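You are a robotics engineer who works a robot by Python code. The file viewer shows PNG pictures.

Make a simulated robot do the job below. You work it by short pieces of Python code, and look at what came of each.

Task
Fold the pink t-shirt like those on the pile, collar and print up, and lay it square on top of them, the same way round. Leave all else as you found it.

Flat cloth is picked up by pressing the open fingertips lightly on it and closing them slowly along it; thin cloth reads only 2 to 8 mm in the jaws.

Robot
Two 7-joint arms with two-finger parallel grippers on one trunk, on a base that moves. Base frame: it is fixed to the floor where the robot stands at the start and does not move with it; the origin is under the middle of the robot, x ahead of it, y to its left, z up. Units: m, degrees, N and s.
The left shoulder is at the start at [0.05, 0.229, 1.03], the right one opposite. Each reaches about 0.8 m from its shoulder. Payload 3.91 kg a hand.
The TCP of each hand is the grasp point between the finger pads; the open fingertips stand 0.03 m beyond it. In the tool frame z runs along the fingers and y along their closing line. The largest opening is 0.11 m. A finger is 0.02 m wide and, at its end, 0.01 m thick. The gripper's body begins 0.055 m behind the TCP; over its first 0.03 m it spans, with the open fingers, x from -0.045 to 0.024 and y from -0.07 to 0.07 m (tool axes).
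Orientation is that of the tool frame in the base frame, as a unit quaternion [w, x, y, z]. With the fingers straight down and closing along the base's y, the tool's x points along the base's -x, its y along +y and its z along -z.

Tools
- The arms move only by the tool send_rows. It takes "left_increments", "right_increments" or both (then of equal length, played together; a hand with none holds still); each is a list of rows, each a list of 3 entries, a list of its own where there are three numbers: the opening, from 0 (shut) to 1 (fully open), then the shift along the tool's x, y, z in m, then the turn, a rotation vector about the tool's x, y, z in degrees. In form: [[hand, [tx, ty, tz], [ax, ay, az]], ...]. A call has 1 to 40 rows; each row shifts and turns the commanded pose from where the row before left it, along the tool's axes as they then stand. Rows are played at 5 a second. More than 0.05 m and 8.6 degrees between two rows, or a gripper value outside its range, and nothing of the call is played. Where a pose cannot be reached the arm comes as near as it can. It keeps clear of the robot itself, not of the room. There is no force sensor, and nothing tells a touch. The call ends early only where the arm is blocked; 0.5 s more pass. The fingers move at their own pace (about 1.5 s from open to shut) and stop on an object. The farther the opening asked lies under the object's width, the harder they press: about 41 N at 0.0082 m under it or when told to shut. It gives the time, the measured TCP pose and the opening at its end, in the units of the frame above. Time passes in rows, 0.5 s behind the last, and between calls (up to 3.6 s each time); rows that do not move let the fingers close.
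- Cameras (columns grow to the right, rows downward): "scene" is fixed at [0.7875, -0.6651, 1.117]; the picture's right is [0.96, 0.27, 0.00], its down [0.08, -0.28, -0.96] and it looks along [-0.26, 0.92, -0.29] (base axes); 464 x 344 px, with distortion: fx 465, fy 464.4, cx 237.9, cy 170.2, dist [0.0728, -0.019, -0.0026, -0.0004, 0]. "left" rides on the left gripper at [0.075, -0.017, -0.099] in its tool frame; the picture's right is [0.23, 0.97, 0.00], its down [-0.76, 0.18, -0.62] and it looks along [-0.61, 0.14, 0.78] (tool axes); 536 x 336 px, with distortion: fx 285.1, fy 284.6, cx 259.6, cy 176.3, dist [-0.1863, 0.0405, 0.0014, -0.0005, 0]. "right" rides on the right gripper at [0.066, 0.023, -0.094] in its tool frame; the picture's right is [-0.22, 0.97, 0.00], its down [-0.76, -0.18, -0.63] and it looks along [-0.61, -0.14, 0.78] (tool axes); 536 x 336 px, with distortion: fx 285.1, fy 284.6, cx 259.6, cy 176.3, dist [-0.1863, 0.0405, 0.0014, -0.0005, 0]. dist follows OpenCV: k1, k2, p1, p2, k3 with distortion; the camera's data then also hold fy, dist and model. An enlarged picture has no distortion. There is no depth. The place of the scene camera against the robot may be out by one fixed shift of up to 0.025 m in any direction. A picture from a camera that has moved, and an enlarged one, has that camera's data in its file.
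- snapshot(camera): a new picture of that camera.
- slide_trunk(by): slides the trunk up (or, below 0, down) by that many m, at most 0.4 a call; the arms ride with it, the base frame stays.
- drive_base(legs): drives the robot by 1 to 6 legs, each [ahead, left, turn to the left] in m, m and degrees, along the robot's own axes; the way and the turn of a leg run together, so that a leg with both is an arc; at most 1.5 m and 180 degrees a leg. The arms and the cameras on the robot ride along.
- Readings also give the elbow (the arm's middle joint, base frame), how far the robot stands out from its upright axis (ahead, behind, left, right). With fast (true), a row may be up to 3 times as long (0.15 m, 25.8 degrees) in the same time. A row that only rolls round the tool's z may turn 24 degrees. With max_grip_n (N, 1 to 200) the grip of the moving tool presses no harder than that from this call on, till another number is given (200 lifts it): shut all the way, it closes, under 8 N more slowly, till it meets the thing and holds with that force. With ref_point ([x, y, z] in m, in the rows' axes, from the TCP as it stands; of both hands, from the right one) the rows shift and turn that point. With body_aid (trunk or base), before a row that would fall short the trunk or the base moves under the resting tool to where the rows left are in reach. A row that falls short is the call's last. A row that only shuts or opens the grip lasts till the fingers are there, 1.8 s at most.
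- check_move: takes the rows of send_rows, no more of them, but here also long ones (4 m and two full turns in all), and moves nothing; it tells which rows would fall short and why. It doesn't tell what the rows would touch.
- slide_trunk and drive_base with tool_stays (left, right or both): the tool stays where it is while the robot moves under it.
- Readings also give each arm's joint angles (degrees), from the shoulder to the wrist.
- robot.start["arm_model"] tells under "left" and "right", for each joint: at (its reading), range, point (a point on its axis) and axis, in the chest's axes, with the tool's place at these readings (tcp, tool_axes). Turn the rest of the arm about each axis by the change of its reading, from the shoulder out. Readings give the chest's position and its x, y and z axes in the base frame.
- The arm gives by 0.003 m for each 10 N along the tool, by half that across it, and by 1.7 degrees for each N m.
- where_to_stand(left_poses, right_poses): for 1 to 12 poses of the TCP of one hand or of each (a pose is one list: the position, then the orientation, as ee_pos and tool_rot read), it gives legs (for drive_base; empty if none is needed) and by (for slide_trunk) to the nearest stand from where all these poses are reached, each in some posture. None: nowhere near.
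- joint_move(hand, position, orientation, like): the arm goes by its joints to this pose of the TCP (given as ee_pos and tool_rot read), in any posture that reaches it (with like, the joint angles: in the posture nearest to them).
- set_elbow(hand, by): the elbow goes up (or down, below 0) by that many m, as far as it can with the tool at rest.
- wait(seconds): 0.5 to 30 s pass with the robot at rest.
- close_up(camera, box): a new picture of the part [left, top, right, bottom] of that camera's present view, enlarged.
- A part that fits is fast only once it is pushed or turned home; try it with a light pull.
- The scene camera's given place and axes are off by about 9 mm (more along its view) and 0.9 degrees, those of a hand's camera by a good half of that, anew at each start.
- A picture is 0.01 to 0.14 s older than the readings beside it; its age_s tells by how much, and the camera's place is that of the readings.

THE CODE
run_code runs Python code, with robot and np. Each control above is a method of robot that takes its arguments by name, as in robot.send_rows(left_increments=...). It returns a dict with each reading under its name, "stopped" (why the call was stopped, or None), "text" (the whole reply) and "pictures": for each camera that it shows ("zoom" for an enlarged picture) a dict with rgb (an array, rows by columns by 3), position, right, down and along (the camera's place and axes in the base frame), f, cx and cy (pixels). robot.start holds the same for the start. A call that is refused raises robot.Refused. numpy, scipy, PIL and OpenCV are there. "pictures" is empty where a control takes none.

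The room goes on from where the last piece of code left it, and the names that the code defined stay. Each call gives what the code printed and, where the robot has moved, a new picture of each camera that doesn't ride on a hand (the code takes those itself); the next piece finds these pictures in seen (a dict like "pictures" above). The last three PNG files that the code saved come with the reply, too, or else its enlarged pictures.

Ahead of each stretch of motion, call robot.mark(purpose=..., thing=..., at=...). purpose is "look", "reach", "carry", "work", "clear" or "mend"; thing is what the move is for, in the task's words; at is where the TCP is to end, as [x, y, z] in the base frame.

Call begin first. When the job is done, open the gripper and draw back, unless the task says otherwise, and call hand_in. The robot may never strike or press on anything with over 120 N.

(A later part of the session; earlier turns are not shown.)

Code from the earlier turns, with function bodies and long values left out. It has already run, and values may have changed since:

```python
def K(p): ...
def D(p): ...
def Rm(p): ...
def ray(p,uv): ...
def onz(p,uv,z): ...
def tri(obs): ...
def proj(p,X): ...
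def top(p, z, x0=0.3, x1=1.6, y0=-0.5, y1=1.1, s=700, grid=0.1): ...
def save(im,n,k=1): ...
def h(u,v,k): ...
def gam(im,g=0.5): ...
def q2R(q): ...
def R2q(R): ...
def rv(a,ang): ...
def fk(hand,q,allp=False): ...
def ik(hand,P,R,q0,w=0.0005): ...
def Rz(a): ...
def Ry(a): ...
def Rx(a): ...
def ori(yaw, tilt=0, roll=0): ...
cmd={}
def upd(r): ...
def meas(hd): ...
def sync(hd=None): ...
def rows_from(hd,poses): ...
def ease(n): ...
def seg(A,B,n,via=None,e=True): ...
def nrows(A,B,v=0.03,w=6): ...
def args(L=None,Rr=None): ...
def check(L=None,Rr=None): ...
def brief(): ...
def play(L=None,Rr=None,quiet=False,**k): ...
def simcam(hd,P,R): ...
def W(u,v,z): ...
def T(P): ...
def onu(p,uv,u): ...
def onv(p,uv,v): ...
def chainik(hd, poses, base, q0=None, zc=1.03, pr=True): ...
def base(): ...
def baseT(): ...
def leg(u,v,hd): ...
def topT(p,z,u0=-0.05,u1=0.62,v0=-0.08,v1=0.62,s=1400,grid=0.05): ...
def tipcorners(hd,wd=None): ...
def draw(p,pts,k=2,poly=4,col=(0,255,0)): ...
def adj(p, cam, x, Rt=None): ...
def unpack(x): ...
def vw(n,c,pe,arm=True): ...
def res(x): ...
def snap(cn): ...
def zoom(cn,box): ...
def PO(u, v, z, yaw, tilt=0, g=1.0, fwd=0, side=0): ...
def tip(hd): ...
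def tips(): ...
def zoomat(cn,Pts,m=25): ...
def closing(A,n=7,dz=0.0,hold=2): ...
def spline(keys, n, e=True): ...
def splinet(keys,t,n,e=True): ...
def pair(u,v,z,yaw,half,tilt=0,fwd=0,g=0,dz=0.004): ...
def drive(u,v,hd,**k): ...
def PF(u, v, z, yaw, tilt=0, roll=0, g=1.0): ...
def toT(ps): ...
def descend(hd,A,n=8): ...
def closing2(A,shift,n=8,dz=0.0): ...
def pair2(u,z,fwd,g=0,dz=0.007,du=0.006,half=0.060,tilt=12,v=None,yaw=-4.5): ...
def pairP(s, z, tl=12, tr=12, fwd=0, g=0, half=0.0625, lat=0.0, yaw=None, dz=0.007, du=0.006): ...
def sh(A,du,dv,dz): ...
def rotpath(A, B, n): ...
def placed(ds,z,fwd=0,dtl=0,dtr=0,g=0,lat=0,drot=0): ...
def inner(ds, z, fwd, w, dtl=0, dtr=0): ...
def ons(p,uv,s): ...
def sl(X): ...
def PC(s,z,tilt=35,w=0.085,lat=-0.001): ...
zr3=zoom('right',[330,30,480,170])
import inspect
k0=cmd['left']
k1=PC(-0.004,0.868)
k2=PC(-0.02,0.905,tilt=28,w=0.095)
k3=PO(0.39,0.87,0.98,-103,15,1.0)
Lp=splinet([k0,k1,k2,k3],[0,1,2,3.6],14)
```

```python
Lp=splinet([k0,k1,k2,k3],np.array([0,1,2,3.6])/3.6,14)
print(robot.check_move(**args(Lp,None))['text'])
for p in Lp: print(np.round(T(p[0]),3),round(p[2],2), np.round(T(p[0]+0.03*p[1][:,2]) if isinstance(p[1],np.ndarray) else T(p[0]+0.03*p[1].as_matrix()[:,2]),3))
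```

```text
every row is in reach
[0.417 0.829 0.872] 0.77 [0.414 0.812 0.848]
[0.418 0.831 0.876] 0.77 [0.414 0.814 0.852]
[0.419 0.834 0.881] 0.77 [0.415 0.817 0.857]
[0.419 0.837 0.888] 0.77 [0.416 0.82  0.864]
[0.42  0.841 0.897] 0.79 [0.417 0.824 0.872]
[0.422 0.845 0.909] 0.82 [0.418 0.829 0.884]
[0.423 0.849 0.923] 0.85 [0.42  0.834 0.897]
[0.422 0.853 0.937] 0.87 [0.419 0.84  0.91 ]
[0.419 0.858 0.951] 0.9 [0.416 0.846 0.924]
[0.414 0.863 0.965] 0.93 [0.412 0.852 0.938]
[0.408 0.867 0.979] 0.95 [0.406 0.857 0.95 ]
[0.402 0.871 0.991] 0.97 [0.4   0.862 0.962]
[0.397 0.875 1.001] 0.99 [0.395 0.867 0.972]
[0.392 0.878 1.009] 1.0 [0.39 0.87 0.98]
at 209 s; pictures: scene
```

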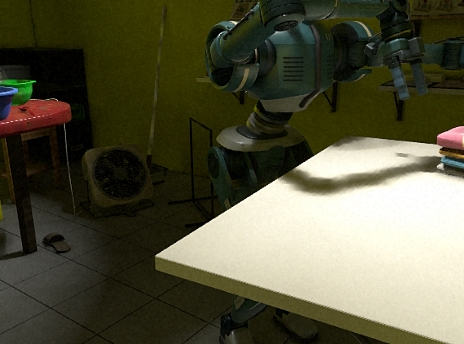

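```python
robot.mark(purpose='clear',thing='pink t-shirt on the pile',at=list(map(float,k3[0])))
r0=cmd['right']
r1=[r0[0].copy(),r0[1],1.0]
Rp=seg(r0,r1,14)
play(Lp,Rp)
tips()
pl=snap('left'); pr=snap('right')
save(pl['rgb'],'l.png',2); save(pr['rgb'],'r.png',2)
```

```text
left [1.1055 0.6474 1.0098] err [-0.001   0.0011  0.0008] ang 0.4 w 0.1088 [107.4, 60.0, -83.9, 89.0, 109.1, -99.7, -40.7] elbow [1.033, 0.9551, 1.0819]
right [0.8896 0.5027 0.9784] err [0.0004 0.0001 0.0006] ang 0.3 w 0.1099 [112.9, 9.5, -90.1, 100.4, 91.3, -84.0, 76.8] elbow [0.6099, 0.327, 1.1491]
t 212.0 base [0.5436, 0.7462, -43.2] chest [0.5439, 0.7454, 1.0287]
tips [0.3889 0.8707 0.9808] 0.1088 [0.2304 0.6802 0.9506] 0.1099
at 212 s; pictures: scene, l.png, r.png
```

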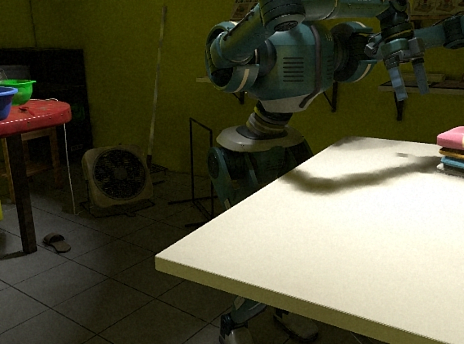

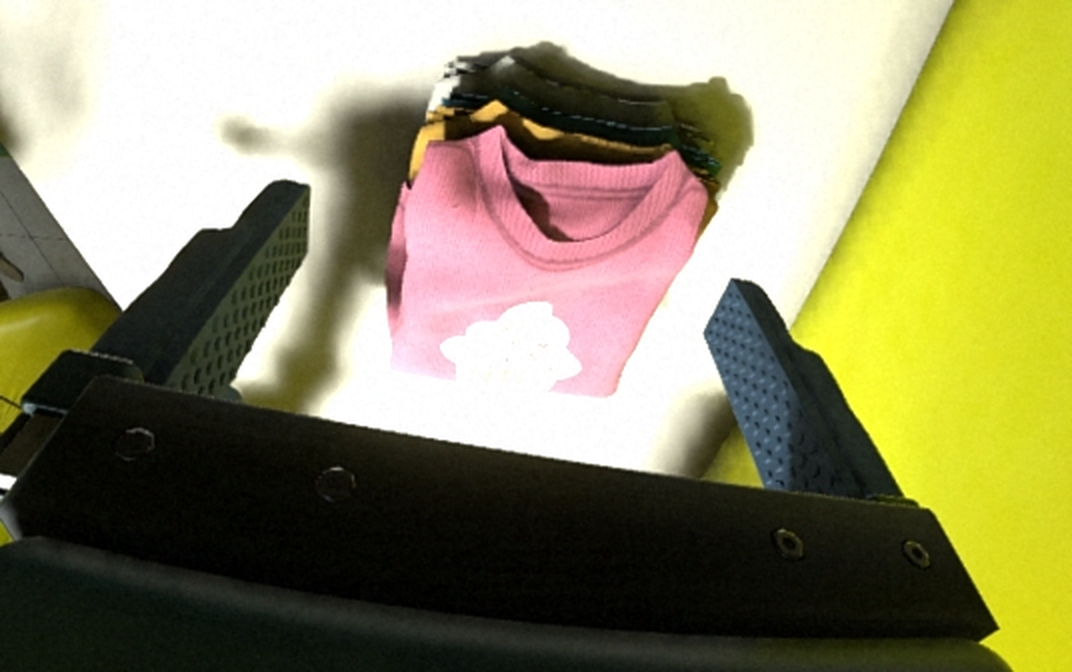

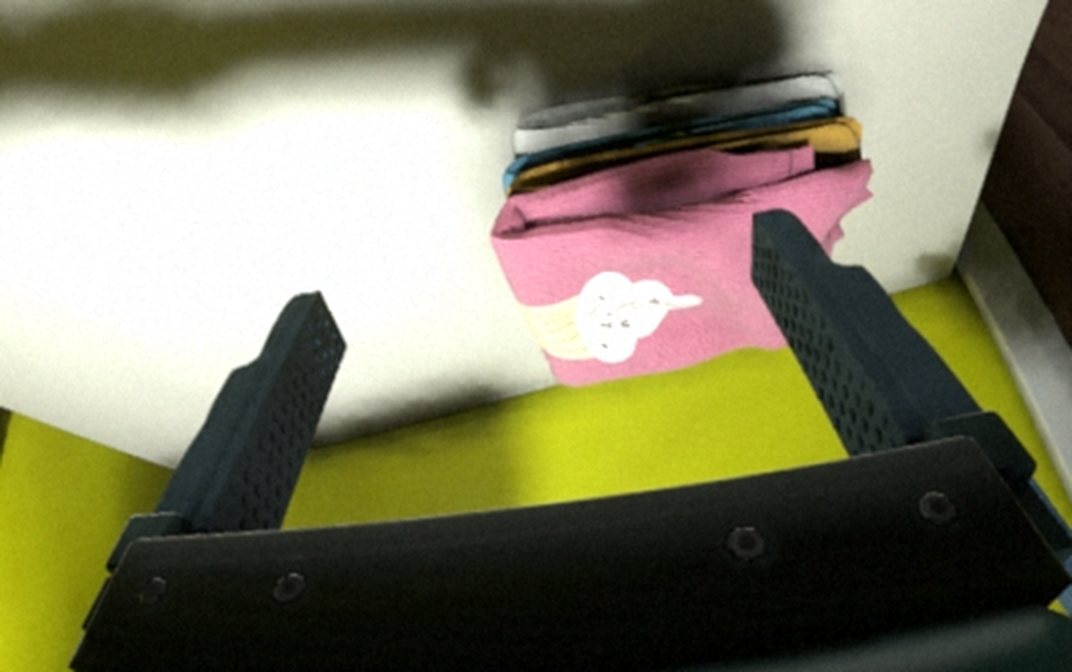

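```python
a=topT(pl,0.86,0.24,0.54,0.58,0.88,2400,0.05)
save(a,'a.png')
z=zoom('left',[170,10,390,210]); save(z['rgb'],'b.png')
z2=zoom('right',[230,20,450,210]); save(z2['rgb'],'c.png')
```

```text
at 212 s; pictures: a.png, b.png, c.png
```

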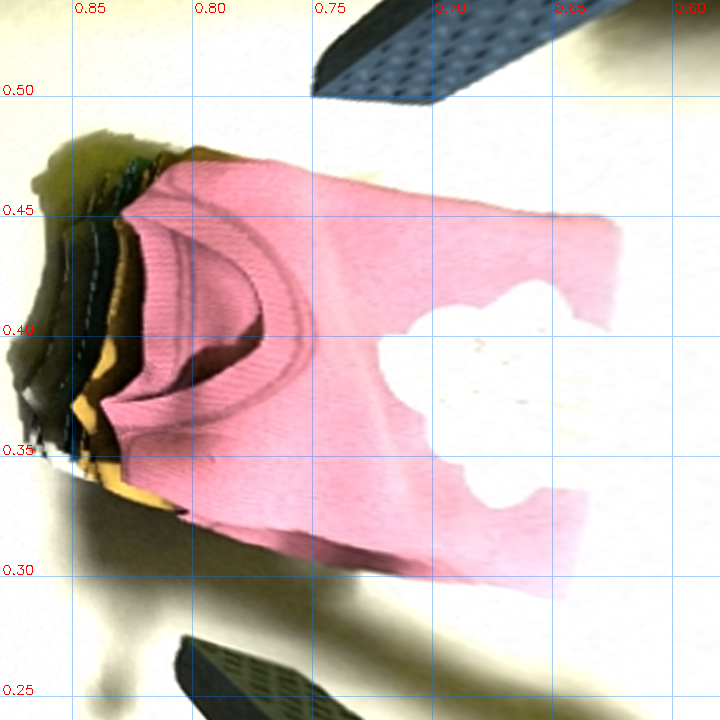

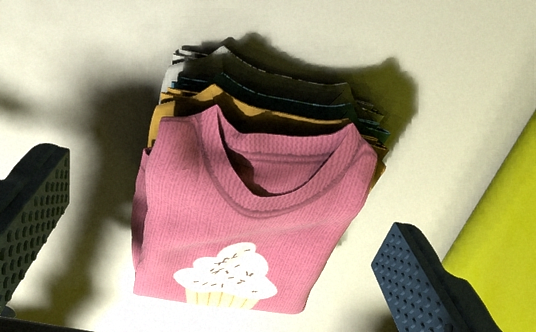

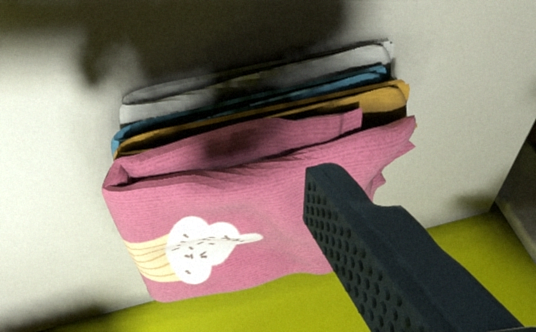

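```python
l1=PO(0.26,0.92,1.0,-95,15,1.0)
r1=PO(0.16,0.66,0.99,-13,22,1.0)
Lp=seg(cmd['left'],l1,9); Rp=seg(cmd['right'],r1,9)
tx=robot.check_move(**args(Lp,Rp))['text']; print(tx)
if 'every row is in reach' in tx and 'short' not in tx:
    robot.mark(purpose='clear',thing='pink t-shirt on the pile',at=list(map(float,l1[0])))
    play(Lp,Rp); tips()
    pl=snap('left'); pr=snap('right')
    save(pl['rgb'],'l.png',2); save(pr['rgb'],'r.png',2)
```

```text
every row is in reach
left [0.9923 0.7302 1.0291] err [-0.0006  0.0015  0.0001] ang 0.2 w 0.1088 [114.2, 77.0, -78.7, 119.3, 118.3, -102.5, -16.7] elbow [0.999, 1.0411, 1.0701]
right [0.8168 0.5012 1.0185] err [ 0.0004 -0.0002  0.0007] ang 0.4 w 0.1099 [117.5, 18.9, -83.9, 113.4, 98.0, -89.1, 81.0] elbow [0.561, 0.3039, 1.17]
t 214.3 base [0.5436, 0.7462, -43.2] chest [0.5441, 0.7454, 1.0298]
tips [0.2591 0.9213 1.0001] 0.1088 [0.1605 0.6601 0.9907] 0.1099
at 214 s; pictures: scene, l.png, r.png
```

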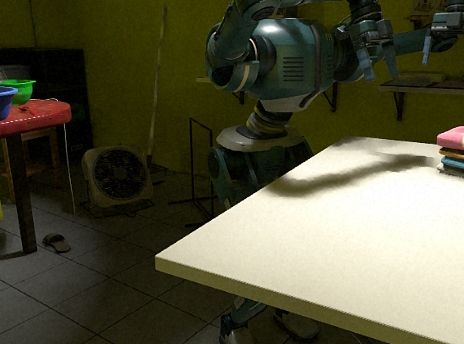

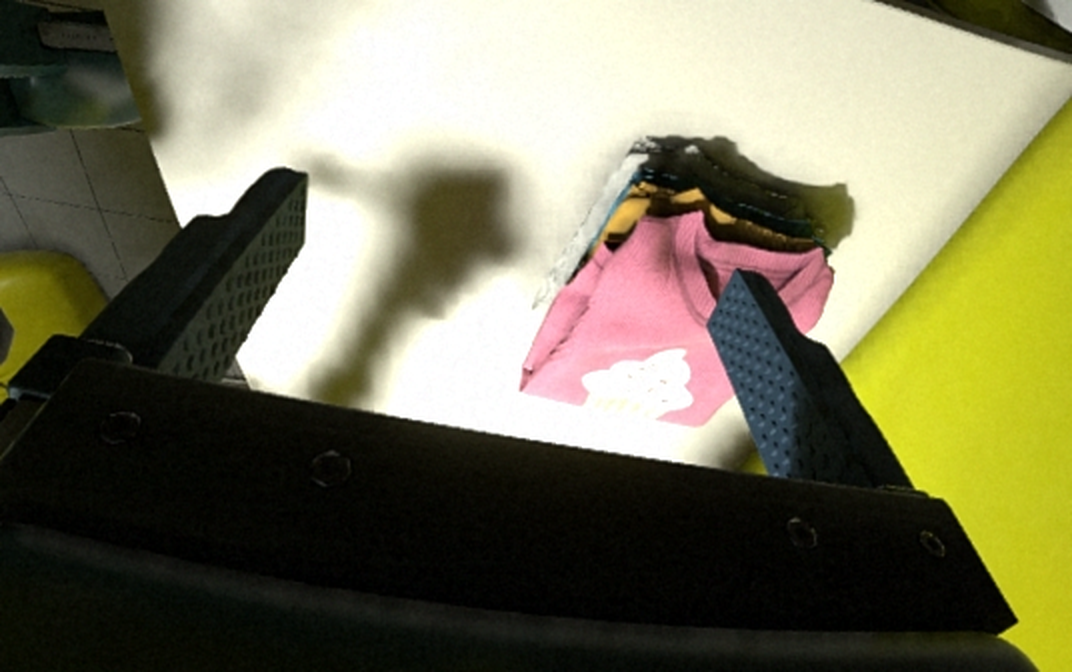

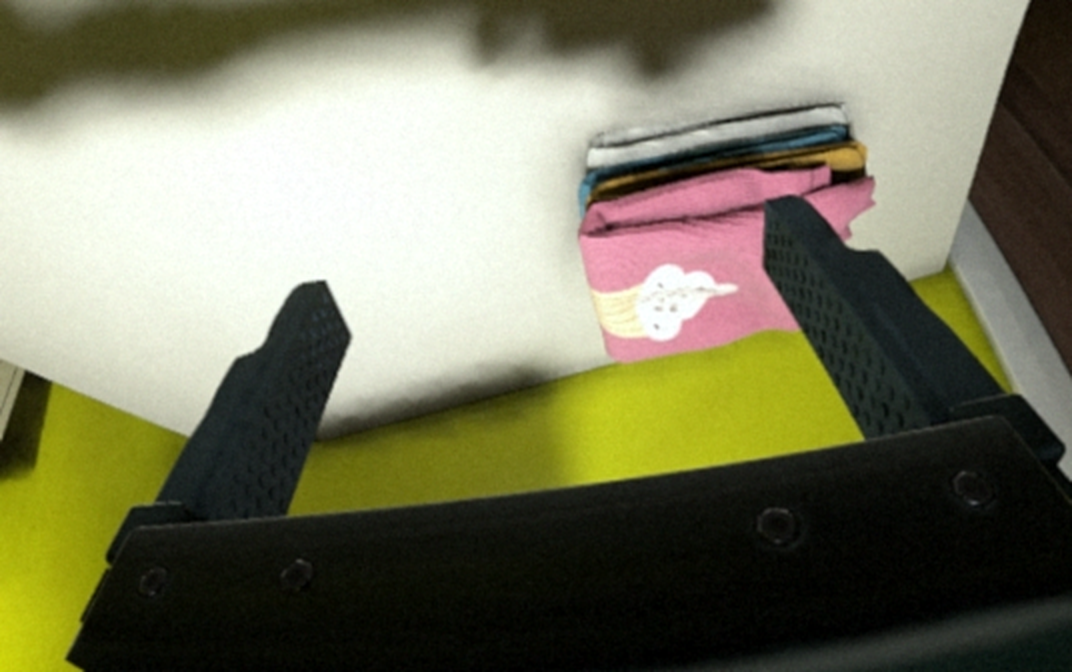

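Request:
hand_in()

```text
Handed in.
```

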